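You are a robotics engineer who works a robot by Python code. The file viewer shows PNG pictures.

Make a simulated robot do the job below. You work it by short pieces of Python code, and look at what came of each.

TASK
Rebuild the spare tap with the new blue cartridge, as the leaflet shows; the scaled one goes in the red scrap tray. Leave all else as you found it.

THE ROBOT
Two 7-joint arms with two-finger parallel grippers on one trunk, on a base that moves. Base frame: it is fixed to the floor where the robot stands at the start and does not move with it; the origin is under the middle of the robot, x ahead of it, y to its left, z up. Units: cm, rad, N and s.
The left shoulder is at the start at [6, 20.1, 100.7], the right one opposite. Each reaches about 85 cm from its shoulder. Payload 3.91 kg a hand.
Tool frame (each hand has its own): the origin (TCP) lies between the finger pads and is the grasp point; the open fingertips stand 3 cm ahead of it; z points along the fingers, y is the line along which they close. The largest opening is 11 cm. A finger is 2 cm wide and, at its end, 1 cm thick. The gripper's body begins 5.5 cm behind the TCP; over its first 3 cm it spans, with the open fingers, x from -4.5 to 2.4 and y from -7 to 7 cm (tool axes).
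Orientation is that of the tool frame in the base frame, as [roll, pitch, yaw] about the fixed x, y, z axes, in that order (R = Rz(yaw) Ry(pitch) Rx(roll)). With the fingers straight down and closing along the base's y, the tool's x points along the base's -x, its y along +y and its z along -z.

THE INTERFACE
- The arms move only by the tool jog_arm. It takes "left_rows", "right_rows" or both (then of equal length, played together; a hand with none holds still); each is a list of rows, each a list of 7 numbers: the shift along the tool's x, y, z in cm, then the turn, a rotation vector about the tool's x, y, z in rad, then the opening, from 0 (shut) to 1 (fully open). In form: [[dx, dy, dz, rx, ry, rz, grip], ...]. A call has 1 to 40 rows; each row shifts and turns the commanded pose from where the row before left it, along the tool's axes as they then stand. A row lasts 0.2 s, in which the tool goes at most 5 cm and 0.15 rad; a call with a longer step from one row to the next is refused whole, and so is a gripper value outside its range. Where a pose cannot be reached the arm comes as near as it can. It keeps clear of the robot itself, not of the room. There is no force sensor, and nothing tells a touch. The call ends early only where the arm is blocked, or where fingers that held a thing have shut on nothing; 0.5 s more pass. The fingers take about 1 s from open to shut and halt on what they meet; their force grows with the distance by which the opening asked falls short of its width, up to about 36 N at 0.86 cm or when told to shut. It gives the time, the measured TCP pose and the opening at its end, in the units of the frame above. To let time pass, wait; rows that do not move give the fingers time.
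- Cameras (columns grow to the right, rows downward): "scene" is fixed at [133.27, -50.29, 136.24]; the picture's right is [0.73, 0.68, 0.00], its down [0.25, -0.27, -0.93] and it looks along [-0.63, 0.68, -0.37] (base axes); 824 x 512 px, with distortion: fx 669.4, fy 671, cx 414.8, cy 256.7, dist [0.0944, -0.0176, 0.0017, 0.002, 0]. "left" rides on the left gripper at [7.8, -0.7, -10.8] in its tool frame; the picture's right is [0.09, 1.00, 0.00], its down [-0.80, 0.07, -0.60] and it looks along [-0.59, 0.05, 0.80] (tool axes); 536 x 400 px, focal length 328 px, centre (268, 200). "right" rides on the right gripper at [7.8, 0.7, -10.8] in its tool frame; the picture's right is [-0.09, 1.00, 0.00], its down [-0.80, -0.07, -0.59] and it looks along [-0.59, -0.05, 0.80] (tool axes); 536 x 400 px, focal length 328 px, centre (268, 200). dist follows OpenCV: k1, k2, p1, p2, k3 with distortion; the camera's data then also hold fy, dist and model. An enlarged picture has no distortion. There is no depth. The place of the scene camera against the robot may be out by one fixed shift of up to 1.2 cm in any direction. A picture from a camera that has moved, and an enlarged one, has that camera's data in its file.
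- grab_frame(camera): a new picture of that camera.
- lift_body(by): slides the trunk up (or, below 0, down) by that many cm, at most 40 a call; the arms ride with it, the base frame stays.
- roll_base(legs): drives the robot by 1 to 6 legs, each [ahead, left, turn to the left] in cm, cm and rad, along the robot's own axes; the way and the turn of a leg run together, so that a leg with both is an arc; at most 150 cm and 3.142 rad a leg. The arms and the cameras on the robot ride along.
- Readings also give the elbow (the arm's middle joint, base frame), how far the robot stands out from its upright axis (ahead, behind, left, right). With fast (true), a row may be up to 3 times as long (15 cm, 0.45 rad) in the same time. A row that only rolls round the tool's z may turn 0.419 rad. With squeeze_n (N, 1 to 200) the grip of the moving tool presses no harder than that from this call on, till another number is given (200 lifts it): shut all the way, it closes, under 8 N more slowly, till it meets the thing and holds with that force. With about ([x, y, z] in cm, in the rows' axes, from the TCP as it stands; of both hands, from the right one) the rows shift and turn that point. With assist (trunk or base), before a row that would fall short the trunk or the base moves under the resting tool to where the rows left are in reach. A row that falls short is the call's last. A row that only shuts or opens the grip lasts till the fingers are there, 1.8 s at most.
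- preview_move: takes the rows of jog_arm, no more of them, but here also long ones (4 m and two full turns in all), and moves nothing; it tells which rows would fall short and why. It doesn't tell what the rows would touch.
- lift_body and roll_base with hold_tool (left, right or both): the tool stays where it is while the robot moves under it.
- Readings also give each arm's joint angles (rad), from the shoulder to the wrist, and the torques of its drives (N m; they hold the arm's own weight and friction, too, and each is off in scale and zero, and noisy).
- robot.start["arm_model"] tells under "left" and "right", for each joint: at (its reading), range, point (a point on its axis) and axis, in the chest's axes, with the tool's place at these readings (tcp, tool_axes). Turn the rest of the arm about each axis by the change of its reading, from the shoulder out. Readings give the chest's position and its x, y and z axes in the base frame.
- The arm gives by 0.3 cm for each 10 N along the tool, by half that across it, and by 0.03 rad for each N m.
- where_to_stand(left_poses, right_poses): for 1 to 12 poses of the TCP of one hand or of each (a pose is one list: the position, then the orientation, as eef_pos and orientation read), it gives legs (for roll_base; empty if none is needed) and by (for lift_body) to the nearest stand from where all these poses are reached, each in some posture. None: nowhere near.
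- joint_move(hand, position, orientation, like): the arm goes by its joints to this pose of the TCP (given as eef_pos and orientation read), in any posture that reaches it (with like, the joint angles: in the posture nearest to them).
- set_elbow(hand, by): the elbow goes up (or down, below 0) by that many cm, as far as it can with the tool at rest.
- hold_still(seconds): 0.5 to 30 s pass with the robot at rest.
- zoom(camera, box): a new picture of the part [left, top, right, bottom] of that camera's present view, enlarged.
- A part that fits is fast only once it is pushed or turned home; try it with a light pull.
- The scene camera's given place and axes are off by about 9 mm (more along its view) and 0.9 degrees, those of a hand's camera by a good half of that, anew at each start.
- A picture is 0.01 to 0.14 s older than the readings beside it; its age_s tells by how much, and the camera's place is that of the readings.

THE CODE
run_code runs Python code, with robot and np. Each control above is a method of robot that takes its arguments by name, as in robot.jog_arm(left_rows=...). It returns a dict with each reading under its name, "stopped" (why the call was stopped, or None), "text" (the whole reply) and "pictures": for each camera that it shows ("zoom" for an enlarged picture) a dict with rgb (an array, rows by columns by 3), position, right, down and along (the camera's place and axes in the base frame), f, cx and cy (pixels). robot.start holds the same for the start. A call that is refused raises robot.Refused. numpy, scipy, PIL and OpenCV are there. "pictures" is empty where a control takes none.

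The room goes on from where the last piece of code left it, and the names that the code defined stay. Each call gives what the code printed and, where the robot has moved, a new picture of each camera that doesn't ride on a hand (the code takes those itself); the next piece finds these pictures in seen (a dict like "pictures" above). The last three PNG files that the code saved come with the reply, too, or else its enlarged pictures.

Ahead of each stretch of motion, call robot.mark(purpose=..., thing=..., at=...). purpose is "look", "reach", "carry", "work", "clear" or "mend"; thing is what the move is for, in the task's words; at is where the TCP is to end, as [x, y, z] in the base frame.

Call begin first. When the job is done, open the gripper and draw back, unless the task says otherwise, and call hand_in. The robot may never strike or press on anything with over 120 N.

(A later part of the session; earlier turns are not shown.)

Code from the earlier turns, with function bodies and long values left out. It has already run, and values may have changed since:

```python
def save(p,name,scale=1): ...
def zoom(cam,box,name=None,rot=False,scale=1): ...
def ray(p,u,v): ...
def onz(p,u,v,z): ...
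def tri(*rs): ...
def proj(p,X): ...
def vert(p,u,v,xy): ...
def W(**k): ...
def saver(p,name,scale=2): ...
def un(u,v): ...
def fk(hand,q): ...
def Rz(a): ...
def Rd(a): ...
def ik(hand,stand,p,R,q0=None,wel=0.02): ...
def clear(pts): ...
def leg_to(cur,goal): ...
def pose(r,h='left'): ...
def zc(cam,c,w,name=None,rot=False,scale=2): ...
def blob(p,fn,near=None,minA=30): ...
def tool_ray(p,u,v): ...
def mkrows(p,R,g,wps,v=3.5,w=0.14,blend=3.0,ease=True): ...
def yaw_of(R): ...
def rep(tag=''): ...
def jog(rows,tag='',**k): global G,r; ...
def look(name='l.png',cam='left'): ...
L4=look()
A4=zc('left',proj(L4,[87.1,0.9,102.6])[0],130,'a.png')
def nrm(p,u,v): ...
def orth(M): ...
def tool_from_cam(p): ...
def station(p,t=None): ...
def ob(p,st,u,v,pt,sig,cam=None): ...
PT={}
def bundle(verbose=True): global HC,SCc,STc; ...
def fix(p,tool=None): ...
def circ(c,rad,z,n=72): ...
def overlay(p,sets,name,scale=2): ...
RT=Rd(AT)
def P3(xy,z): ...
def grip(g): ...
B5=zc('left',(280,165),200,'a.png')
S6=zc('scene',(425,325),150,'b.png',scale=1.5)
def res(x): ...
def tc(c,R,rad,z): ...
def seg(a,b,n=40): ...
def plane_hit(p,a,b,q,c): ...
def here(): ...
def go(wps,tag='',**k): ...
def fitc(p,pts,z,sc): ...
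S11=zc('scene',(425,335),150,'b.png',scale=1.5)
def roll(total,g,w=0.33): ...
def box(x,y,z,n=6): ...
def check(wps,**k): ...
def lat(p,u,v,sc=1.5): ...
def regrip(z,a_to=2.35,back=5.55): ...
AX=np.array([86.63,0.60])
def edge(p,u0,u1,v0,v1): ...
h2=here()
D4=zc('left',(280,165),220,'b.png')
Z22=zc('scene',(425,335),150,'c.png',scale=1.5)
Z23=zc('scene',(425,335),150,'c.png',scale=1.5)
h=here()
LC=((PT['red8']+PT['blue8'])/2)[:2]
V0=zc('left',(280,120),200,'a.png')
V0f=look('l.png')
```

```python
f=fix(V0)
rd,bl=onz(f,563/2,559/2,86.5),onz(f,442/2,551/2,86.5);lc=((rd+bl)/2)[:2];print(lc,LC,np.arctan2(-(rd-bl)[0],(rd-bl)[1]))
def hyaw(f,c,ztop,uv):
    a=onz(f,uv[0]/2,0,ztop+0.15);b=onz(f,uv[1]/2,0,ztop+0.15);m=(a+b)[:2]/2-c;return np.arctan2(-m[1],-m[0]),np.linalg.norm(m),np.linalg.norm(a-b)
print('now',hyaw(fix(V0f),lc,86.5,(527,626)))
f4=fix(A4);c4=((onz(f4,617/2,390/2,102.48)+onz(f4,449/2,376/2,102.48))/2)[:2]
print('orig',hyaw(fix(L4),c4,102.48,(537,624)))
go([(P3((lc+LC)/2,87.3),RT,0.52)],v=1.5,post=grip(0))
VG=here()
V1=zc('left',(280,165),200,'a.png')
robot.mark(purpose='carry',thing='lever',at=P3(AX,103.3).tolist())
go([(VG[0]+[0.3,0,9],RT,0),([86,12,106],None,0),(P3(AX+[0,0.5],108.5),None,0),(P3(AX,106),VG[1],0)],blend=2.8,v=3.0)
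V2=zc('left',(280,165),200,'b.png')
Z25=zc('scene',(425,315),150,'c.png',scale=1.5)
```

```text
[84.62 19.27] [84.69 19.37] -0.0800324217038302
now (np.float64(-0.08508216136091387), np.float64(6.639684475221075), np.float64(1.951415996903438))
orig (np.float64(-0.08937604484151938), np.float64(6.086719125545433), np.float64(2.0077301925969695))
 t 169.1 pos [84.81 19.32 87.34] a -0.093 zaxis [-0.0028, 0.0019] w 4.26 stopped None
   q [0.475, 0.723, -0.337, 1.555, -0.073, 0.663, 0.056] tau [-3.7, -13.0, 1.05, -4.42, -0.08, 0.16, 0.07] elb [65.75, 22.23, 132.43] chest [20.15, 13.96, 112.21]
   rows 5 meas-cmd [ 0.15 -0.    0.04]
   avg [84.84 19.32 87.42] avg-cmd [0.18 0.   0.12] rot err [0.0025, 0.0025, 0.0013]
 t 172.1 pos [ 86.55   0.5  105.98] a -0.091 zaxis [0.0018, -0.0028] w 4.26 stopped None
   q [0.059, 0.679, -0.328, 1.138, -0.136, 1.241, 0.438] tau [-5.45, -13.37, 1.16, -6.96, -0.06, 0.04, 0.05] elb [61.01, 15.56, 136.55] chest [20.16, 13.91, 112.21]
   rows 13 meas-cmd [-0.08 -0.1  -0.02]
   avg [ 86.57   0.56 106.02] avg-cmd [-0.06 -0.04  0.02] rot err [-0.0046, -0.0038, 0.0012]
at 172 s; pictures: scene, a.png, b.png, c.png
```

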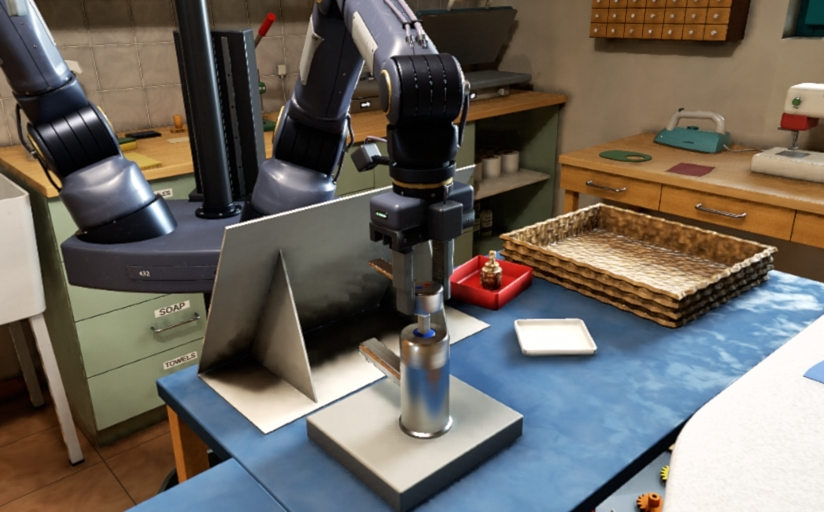

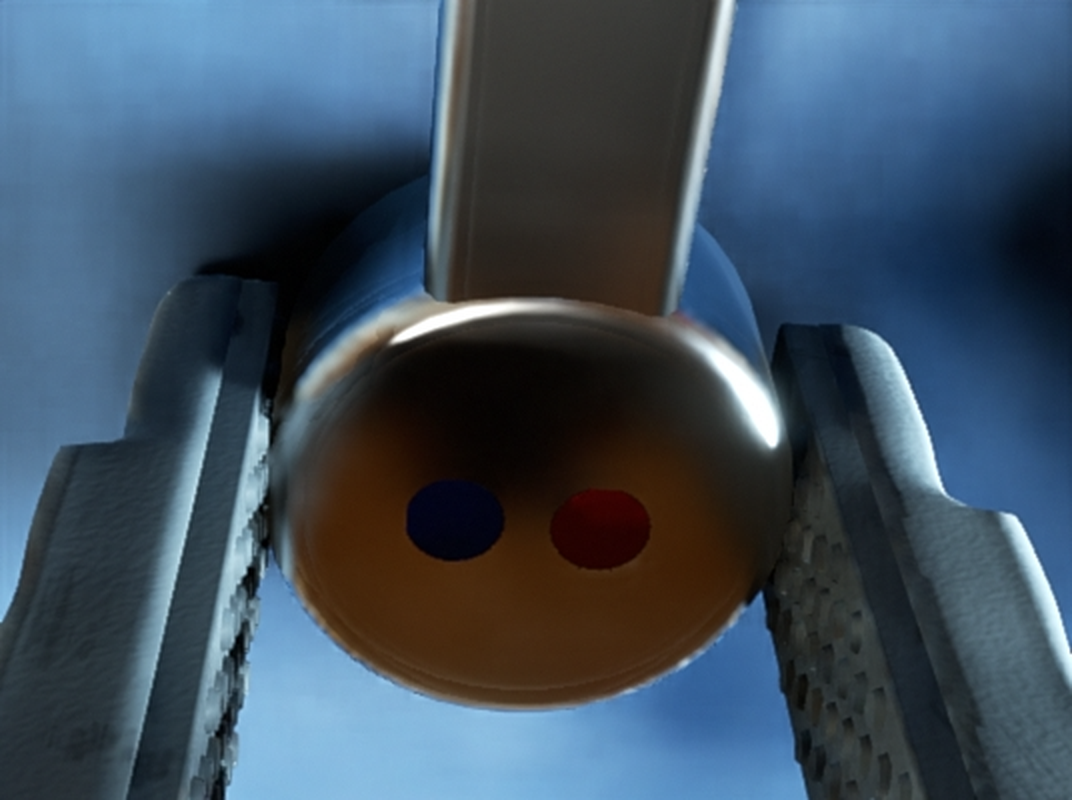

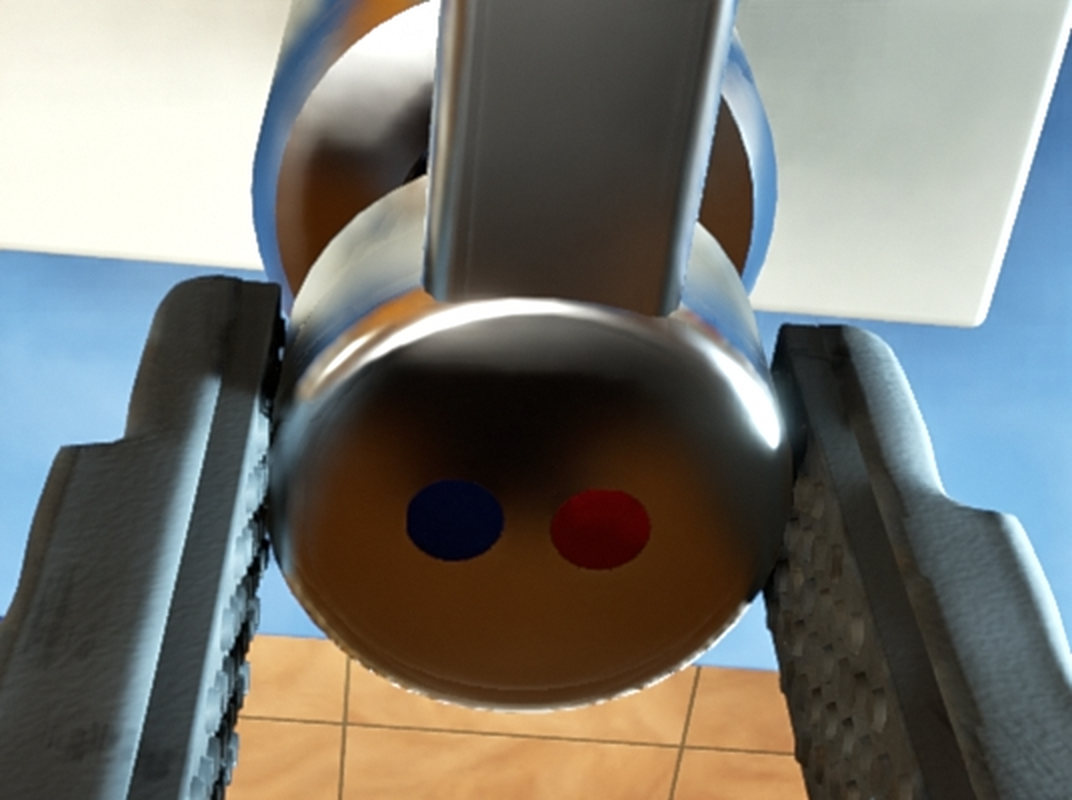

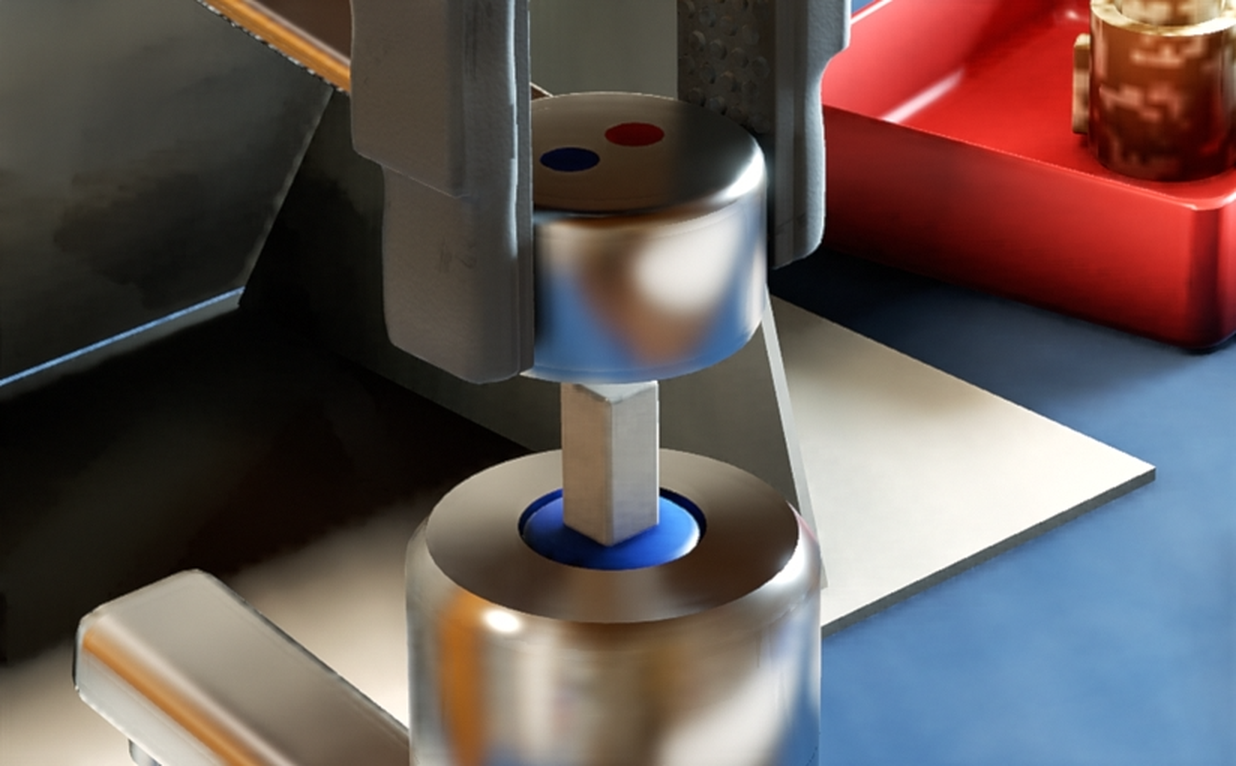

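```python
h=here();f=fix(V2);fz=fix(Z25)
rd=tri(ray(f,600.5/2,529/2),ray(fz,635/1.5,134/1.5));bl=tri(ray(f,455/2,520/2),ray(fz,570/1.5,159/1.5));print(rd,bl)
c=(rd[0]+bl[0])/2
ch=(onz(f,600/2,528.5/2,c[2])+onz(f,454.5/2,519.5/2,c[2]))/2
dm=fitc(f,[(275,205),(752,200),(430,3),(330,68),(722,82),(285,280),(742,265)],99.35,2)
print('cap',c,ch,'dome',dm)
# same comparison for the first grasp, and the new stem against the dome
f5=fix(B5);print('orig cap',(onz(f5,598.5/2,536.5/2,102.48)+onz(f5,453.5/2,526.5/2,102.48))/2,'dome',fitc(f5,[(255,275),(787,305),(436,97),(330,160),(718,160),(765,225)],99.35,2))
f=fix(D4);print('stem',onz(f,535/2,714/2,101.6),onz(f,534/2,504/2,99.28),'dome',fitc(f,[(234,520),(540,274),(826,520),(325,345),(750,352),(320,692),(730,690)],99.35,2))
print('lat cap',lat(fz,602.5,146.5),'stem',lat(fz,610,385),'orig',lat(fix(S6),608.5,245),'cap right',lat(fz,767,305),lat(fix(S6),771,400))
```

```text
(array([ 86.57,   1.15, 105.13]), [0.01, 0.01]) (array([ 86.47,  -0.03, 105.13]), [0.0, 0.0])
cap [ 86.52   0.56 105.13] [ 86.51   0.55 105.13] dome [86.57  0.55  2.57]
orig cap [ 86.51   0.55 102.48] dome [86.53  0.56  2.55]
stem [ 86.51   0.54 101.6 ] [86.17  0.6  99.28] dome [86.52  0.55  2.55]
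lat cap -0.10667147499692792 stem -0.02742268411735381 orig -0.042546368993265145 cap right 2.114438128069109 2.181864375461881
at 172 s; pictures: none, as the robot has not moved
```

```python
go([(h[0]+[0.09,0.0,-0.8],Rz(-0.005)@orth(h[1]+VG[1]),0)],v=0.5)
V3=zc('left',(280,165),200,'b.png')
Z26=zc('scene',(425,315),150,'c.png',scale=1.5)
```

```text
t 173.2 pos [ 86.68   0.68 105.05] a -0.100 zaxis [-0.0046, 0.0041] w 4.26 stopped None
   q [0.068, 0.695, -0.326, 1.133, -0.136, 1.239, 0.428] tau [-4.67, -12.92, 1.27, -7.75, -0.13, 0.16, 0.04] elb [61.41, 15.56, 136.04] chest [20.15, 13.91, 112.21]
   rows 3 meas-cmd [ 0.02  0.12 -0.17]
   avg [ 86.67   0.65 105.17] avg-cmd [ 0.01  0.09 -0.04] rot err [0.0041, 0.005, -0.0033]
at 173 s; pictures: scene, b.png, c.png
```

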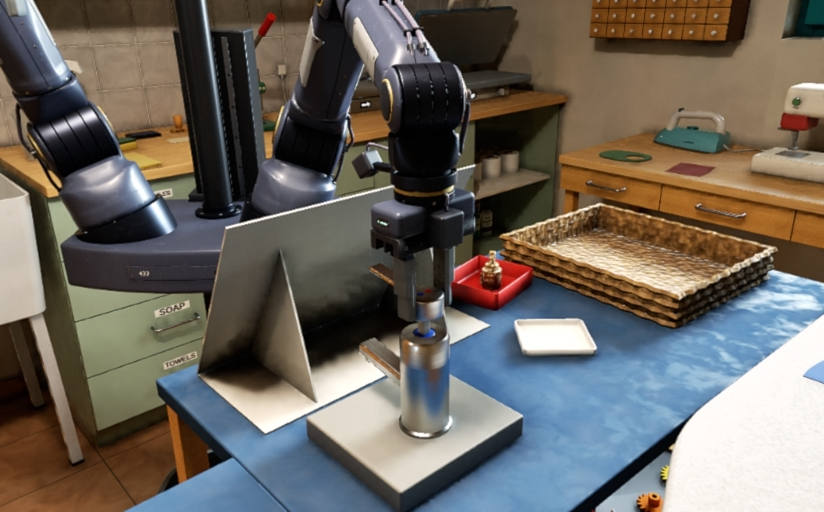

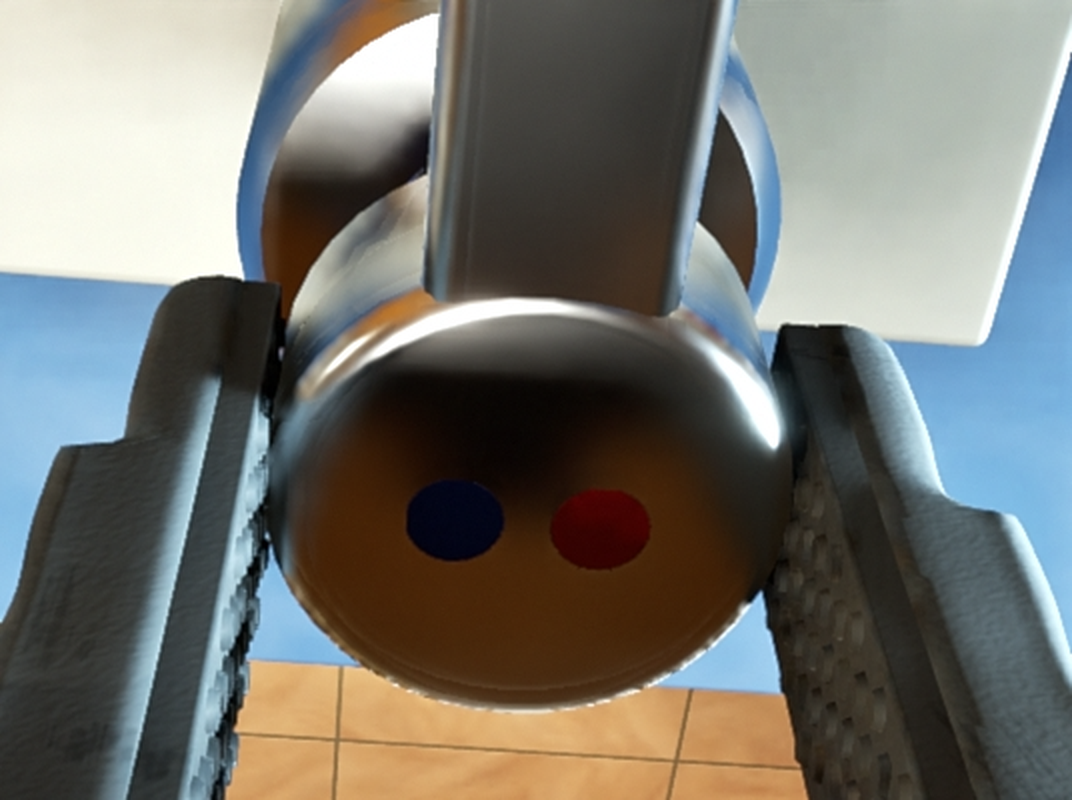

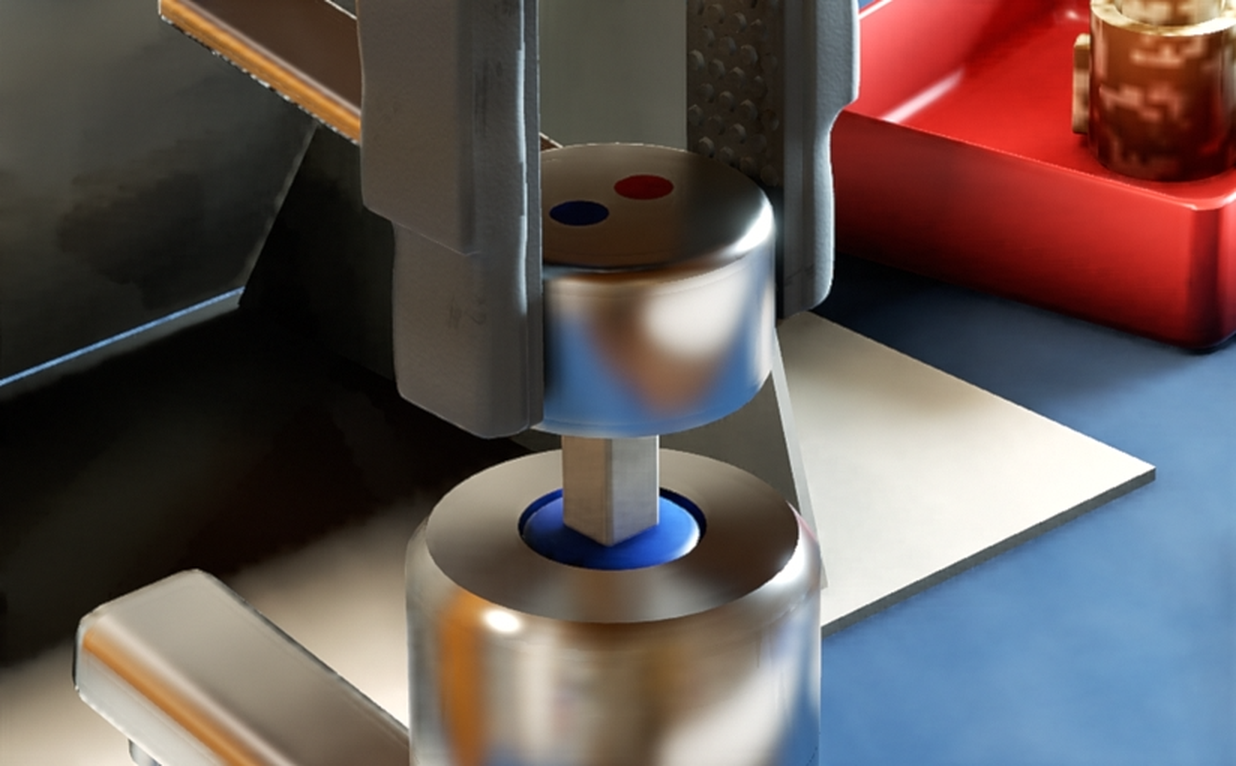

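```python
h=here()
robot.mark(purpose='work',thing='lever',at=P3(AX,103.35).tolist())
go([(h[0]+[0.01,-0.07,-0.15],h[1],0),(h[0]+[0.01,-0.07,-0.75],h[1],0)],v=0.35,blend=0)
h2=here()
V4=zc('left',(280,165),200,'a.png')
dv=np.abs(np.asarray(V4['rgb'],float)[235:290,195:330]-np.asarray(V3['rgb'],float)[235:290,195:330]).mean();print('in-hand change',dv)
if h2[0][2]<h[0][2]-0.55 and dv<5:
    go([(P3(h2[0],102.8),h2[1],0)],v=0.45)
V5=zc('left',(280,165),200,'b.png')
Z27=zc('scene',(425,325),150,'c.png',scale=1.5)
```

```text
t 174.3 pos [ 86.64   0.52 104.33] a -0.104 zaxis [-0.0033, 0.007] w 4.26 stopped None
   q [0.072, 0.702, -0.325, 1.145, -0.136, 1.218, 0.429] tau [-4.87, -13.03, 1.31, -6.98, 0.02, 0.1, -0.02] elb [61.19, 15.29, 135.79] chest [20.16, 13.91, 112.21]
   rows 4 meas-cmd [-0.04 -0.06 -0.09]
   avg [ 86.7    0.51 104.38] avg-cmd [ 0.02 -0.07 -0.04] rot err [0.0018, -0.0009, -0.0021]
in-hand change 1.0882603815937149
 t 175.5 pos [ 86.75   0.49 103.18] a -0.101 zaxis [0.0003, 0.0026] w 4.26 stopped None
   q [0.08, 0.716, -0.325, 1.159, -0.133, 1.187, 0.426] tau [-5.04, -8.92, 1.51, -4.3, 0.26, -0.01, 0.06] elb [61.33, 15.18, 135.54] chest [20.19, 13.96, 112.17]
   rows 5 meas-cmd [ 0.05 -0.02  0.38]
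   avg [ 86.71   0.59 103.19] avg-cmd [0.01 0.08 0.39] rot err [-0.0025, -0.0026, 0.0012]
at 176 s; pictures: scene, a.png, b.png, c.png
```

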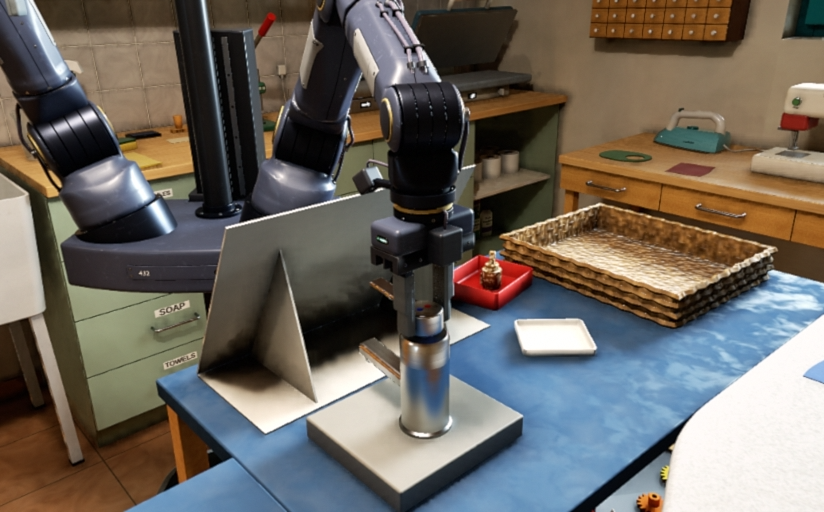

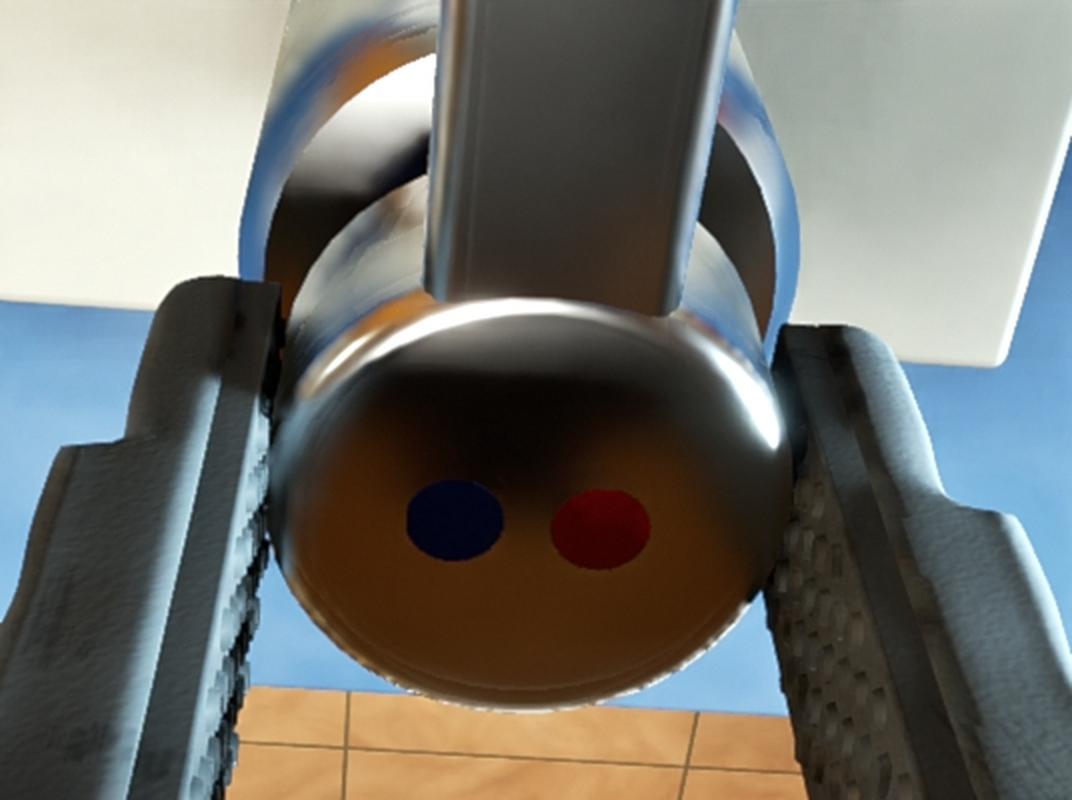

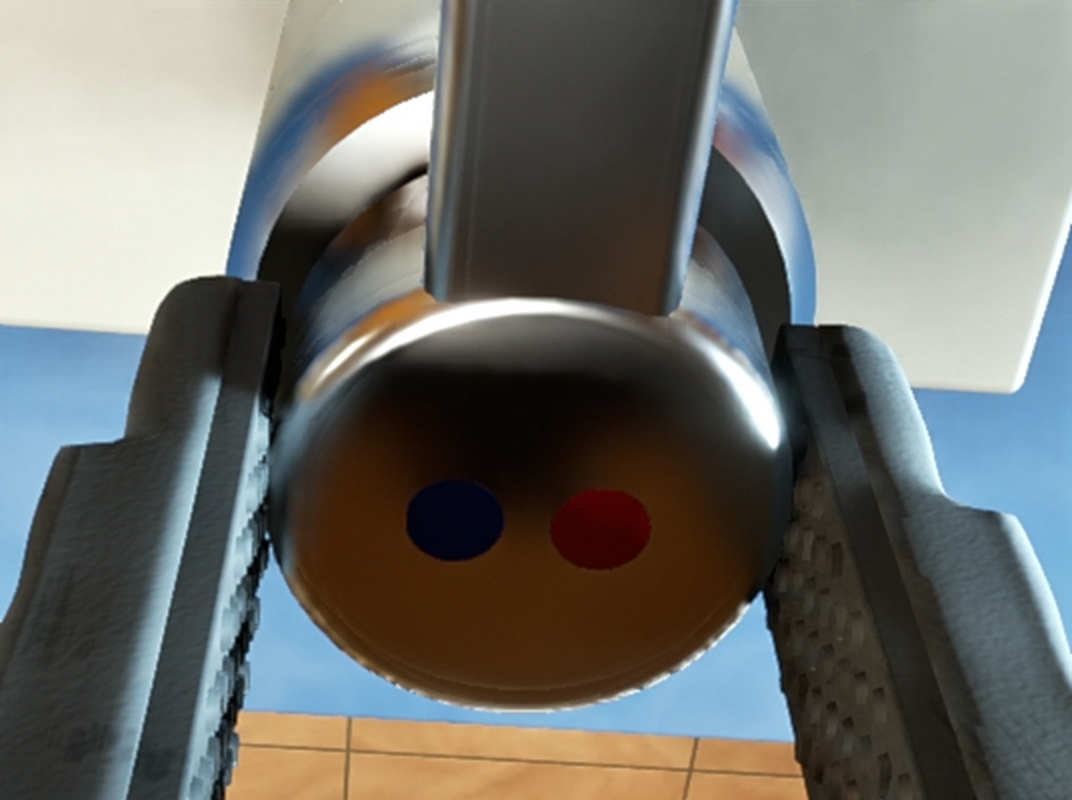

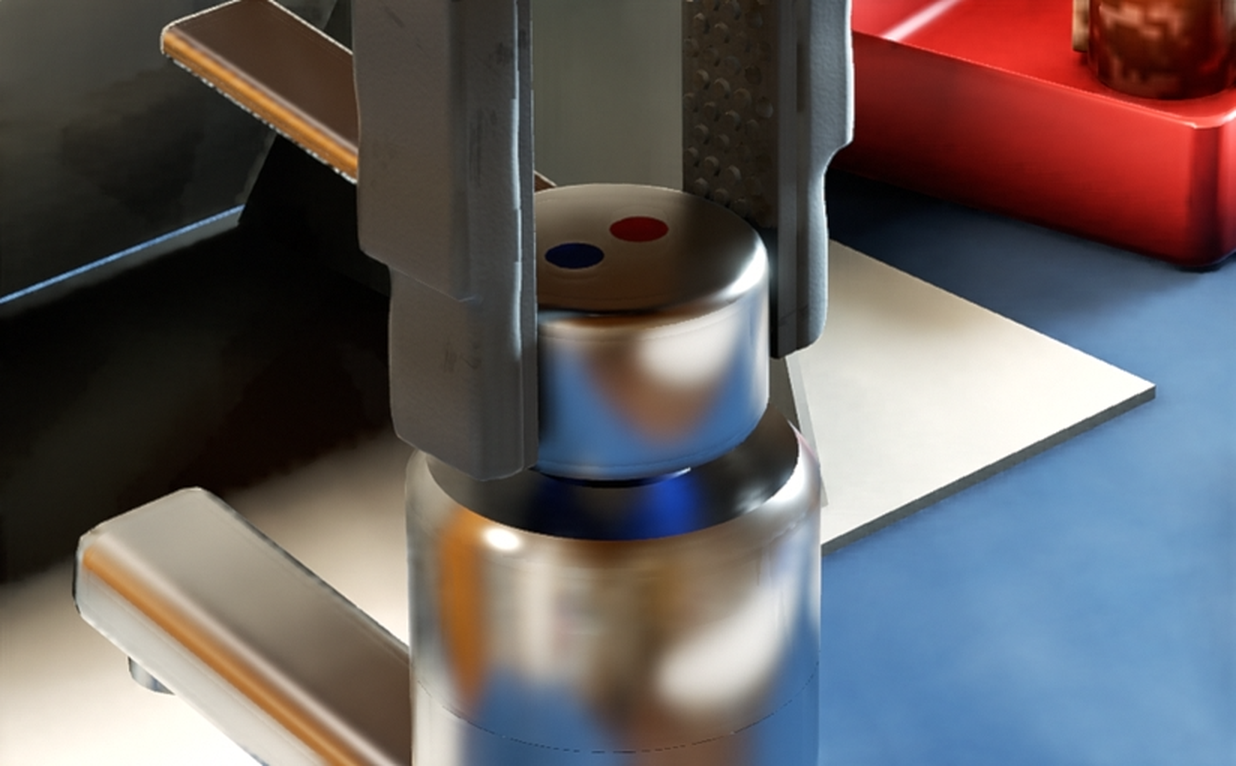

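```python
def dots(p):
    a=np.asarray(p['rgb']).astype(float)[125:195,350:460];R_,G_,B_=a[...,0],a[...,1],a[...,2]
    m=(R_>2.2*G_)&(R_>50)&(abs(G_-B_)<12);y,x=np.nonzero(m);return round(x.mean()+350,2),round(y.mean()+125,2),len(x)
jog([[0,0,0.2,0,0,0,0],[0,0,0.15,0,0,0,0]])
print(here()[0])
Z28=zc('scene',(425,325),150,'b.png',scale=1.5)
V6=zc('left',(280,165),200,'a.png')
print(dots(S6),dots(Z27),dots(Z28))
```

```text
t 176.1 pos [ 86.75   0.49 103.18] a -0.101 zaxis [0.0003, 0.0026] w 4.26 stopped None
   q [0.082, 0.717, -0.323, 1.157, -0.133, 1.187, 0.426] tau [-3.15, -6.03, 1.15, -1.36, 0.3, 0.11, 0.01] elb [61.33, 15.18, 135.54] chest [20.1, 13.84, 112.26]
[ 86.71   0.59 103.19]
(np.float64(427.95), np.float64(153.48), 393) (np.float64(425.69), np.float64(151.81), 412) (np.float64(426.52), np.float64(153.88), 440)
at 176 s; pictures: scene, b.png, a.png
```

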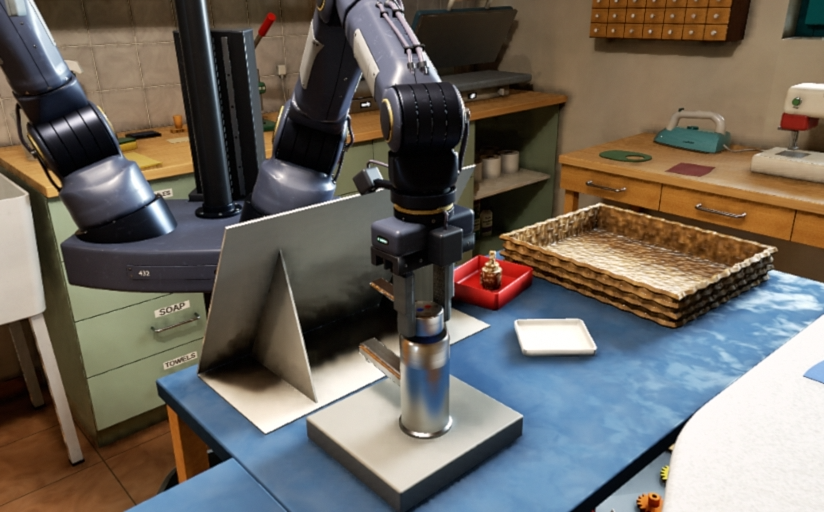

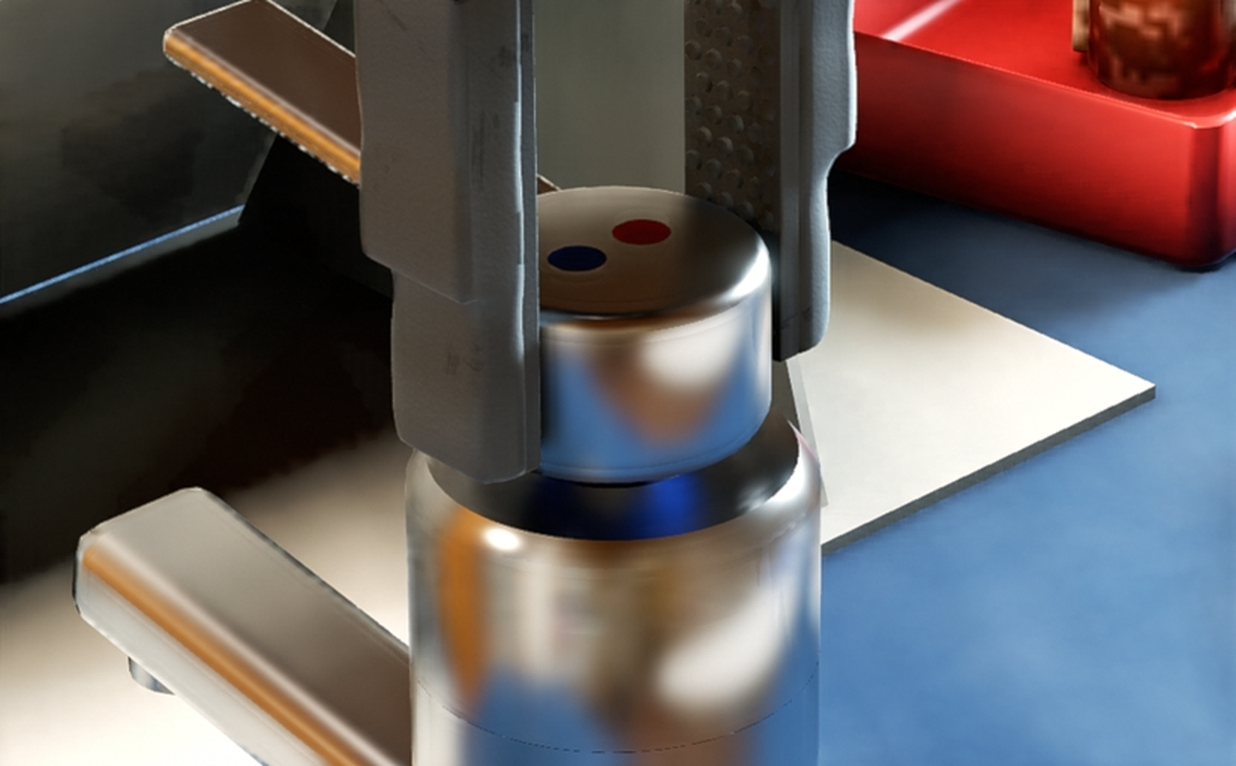

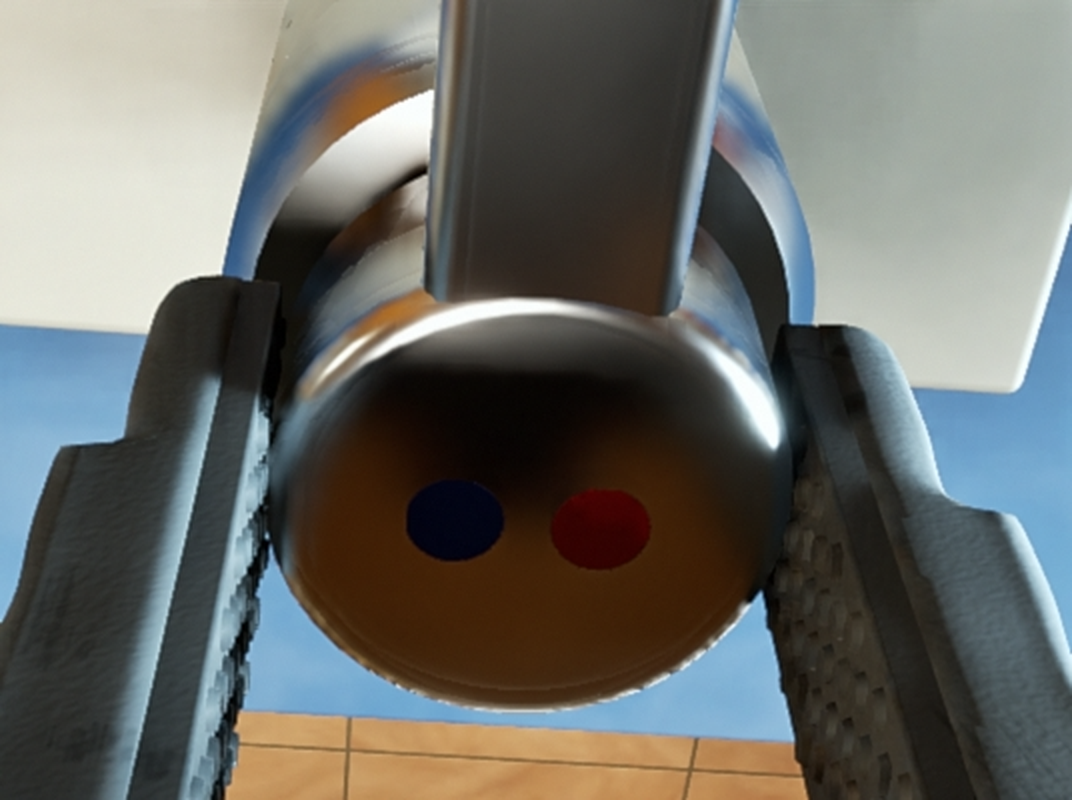

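```python
jog([[0,0,-0.4,0,0,0,0],[0,0,-0.3,0,0,0,0],[0,0,-0.2,0,0,0,0]])
print(here()[0])
Z29=zc('scene',(425,325),150,'b.png',scale=1.5)
print(dots(S6),dots(Z28),dots(Z29))
```

```text
t 176.9 pos [ 86.75   0.49 103.18] a -0.101 zaxis [-0.0017, 0.0028] w 4.26 stopped None
   q [0.079, 0.714, -0.325, 1.161, -0.134, 1.189, 0.428] tau [-5.25, -13.46, 1.66, -8.24, 0.2, 0.18, -0.06] elb [61.47, 15.15, 135.44] chest [20.31, 13.91, 112.17]
[ 86.71   0.58 103.19]
(np.float64(427.95), np.float64(153.48), 393) (np.float64(426.52), np.float64(153.88), 440) (np.float64(426.59), np.float64(153.85), 440)
at 177 s; pictures: scene, b.png
```

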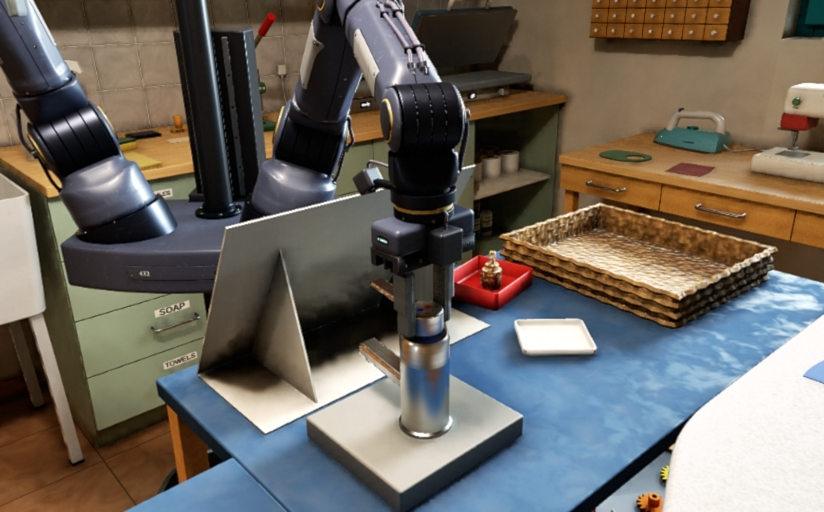

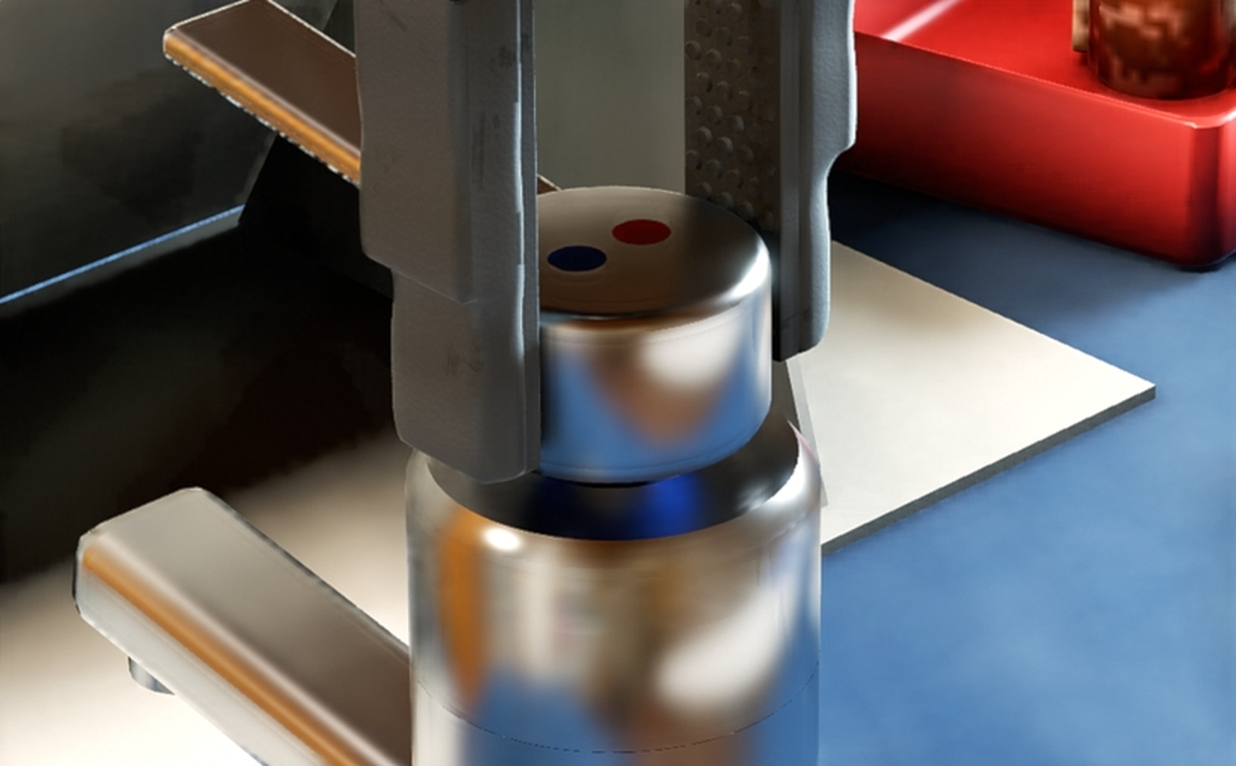

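```python
jog([[0,0,-0.15,0,0,0,0]])
Z30=zc('scene',(425,325),150,'a.png',scale=1.5)
d0,d1=dots(Z28),dots(Z30);print(d0,d1)
if abs(d0[1]-d1[1])<0.8:
    robot.mark(purpose='clear',thing='lever',at=[78,3,126])
    jog(grip(0.7))
    h=here();print(h[0])
    go([(h[0]+[0,0,10],RT,0.9),([78,3,126],Rd(-0.2),1.0)],blend=5)
    ZE=zoom('scene',[320,250,540,480],'b.png',False,1.5)
    LE_=look('l.png')
```

```text
t 177.4 pos [ 86.75   0.49 103.18] a -0.101 zaxis [-0.0017, 0.0028] w 4.26 stopped None
   q [0.079, 0.712, -0.325, 1.162, -0.134, 1.189, 0.428] tau [-7.27, -15.45, 1.78, -8.89, 0.31, 0.14, 0.03] elb [61.29, 15.16, 135.68] chest [20.39, 13.79, 112.15]
(np.float64(426.52), np.float64(153.88), 440) (np.float64(426.32), np.float64(153.84), 437)
 t 178.9 pos [ 86.58   0.52 103.51] a -0.101 zaxis [0.0003, 0.0126] w 7.68 stopped None
   q [0.072, 0.709, -0.328, 1.164, -0.14, 1.189, 0.433] tau [-4.37, -12.73, 1.37, -7.38, 0.01, 0.15, -0.05] elb [61.43, 15.08, 135.75] chest [20.32, 13.84, 112.26]
[ 86.62   0.59 103.5 ]
 t 181.1 pos [ 78.08   2.98 125.93] a -0.196 zaxis [-0.0007, -0.0086] w 10.72 stopped None
   q [-0.166, 0.347, -0.307, 1.066, -0.237, 1.689, 0.447] tau [-3.5, -7.95, 1.45, -7.47, 0.05, 0.13, -0.01] elb [53.24, 22.02, 142.66] chest [20.27, 13.87, 112.26]
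   rows 9 meas-cmd [ 0.08 -0.02 -0.07]
   avg [ 78.04   3.12 126.07] avg-cmd [0.04 0.12 0.07] rot err [-0.0083, 0.002, 0.0046]
at 181 s; pictures: scene, a.png, b.png, l.png
```

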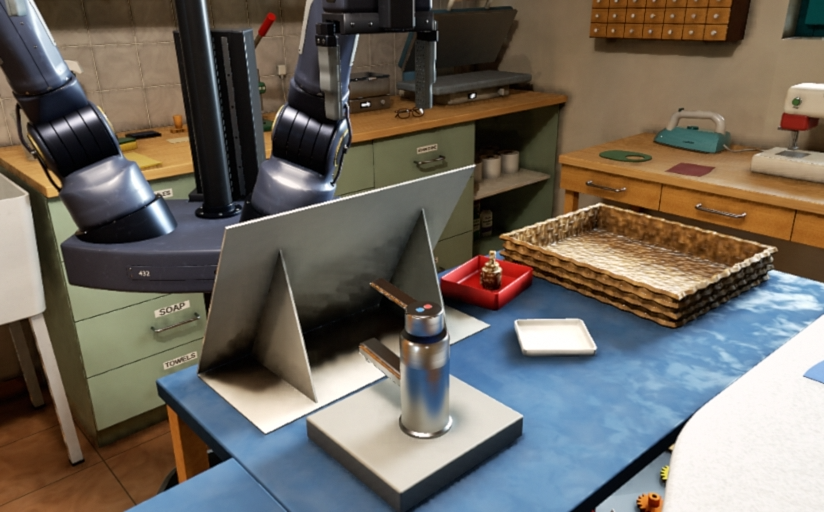

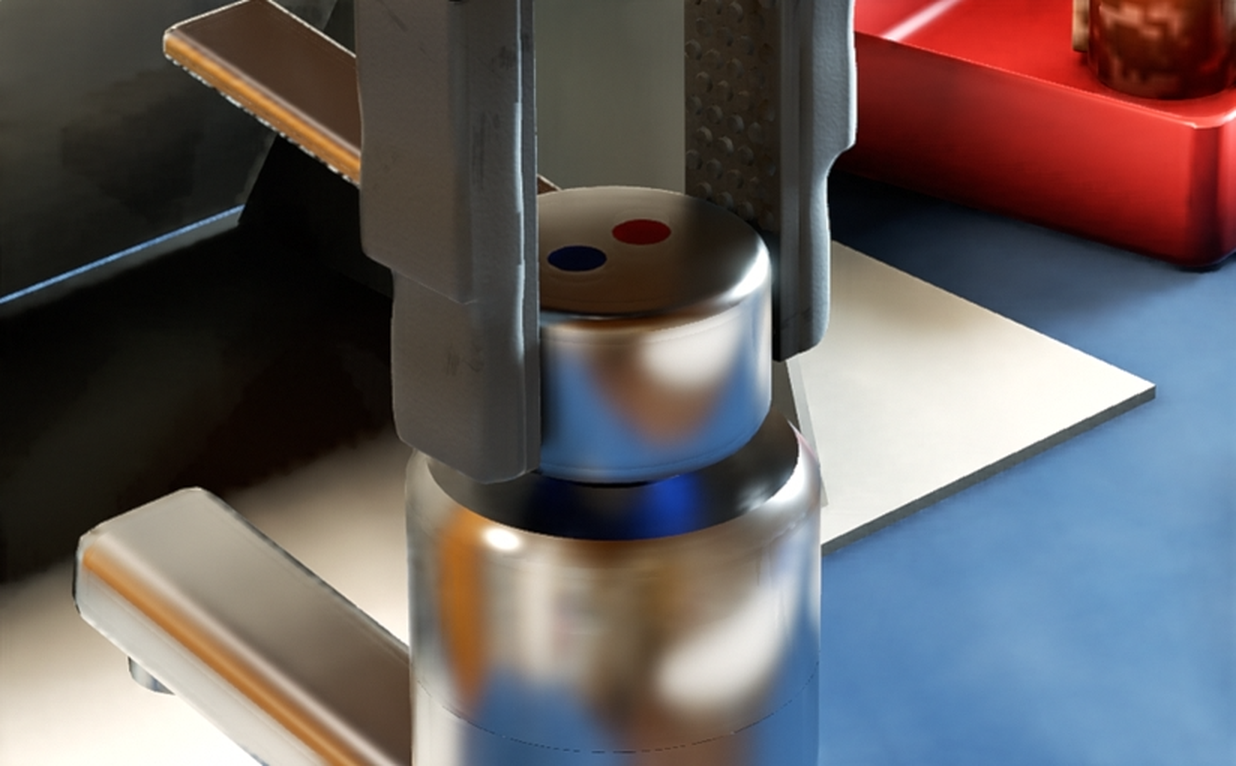

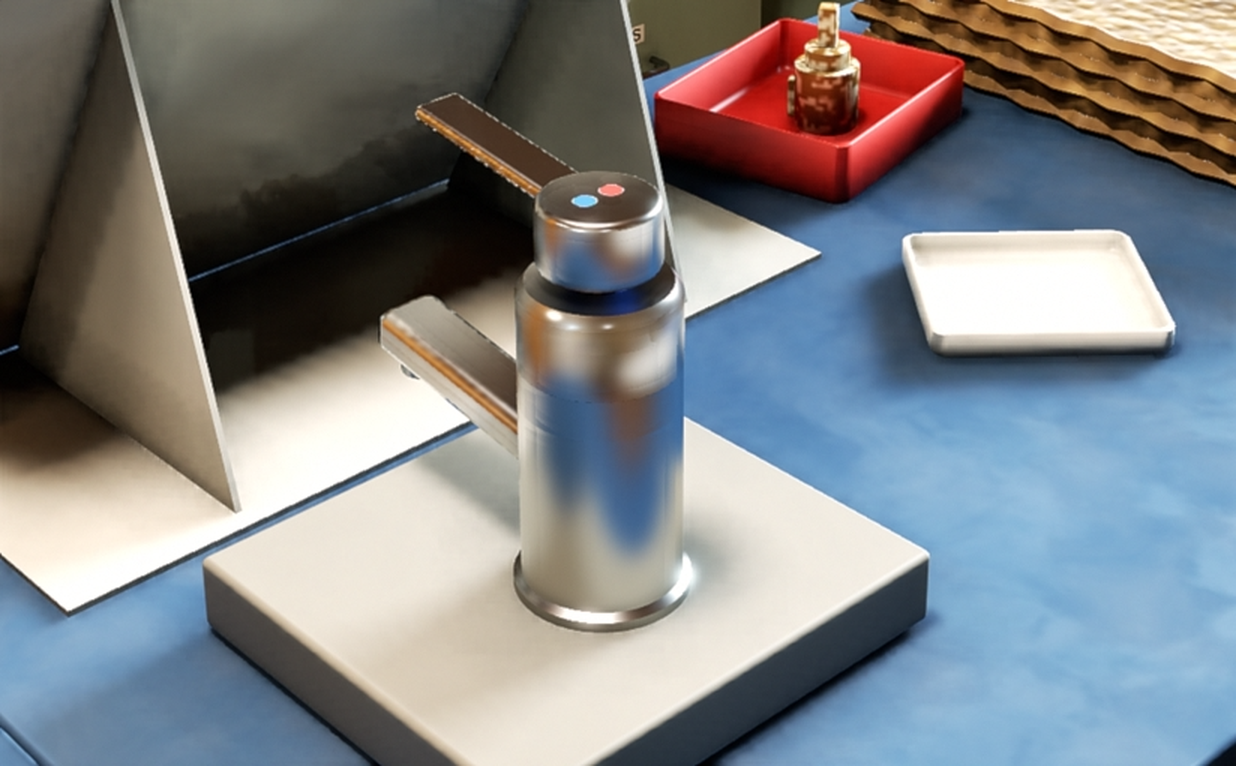

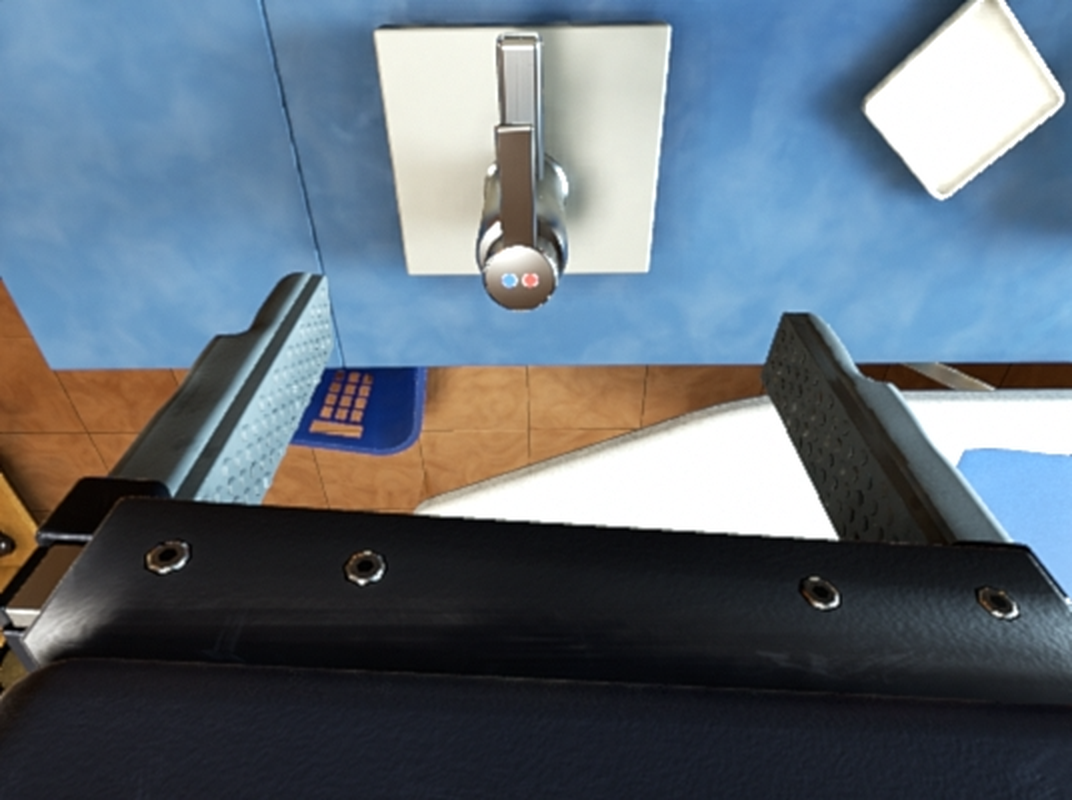

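Request:
hand_in()

```text
Handed in.
```

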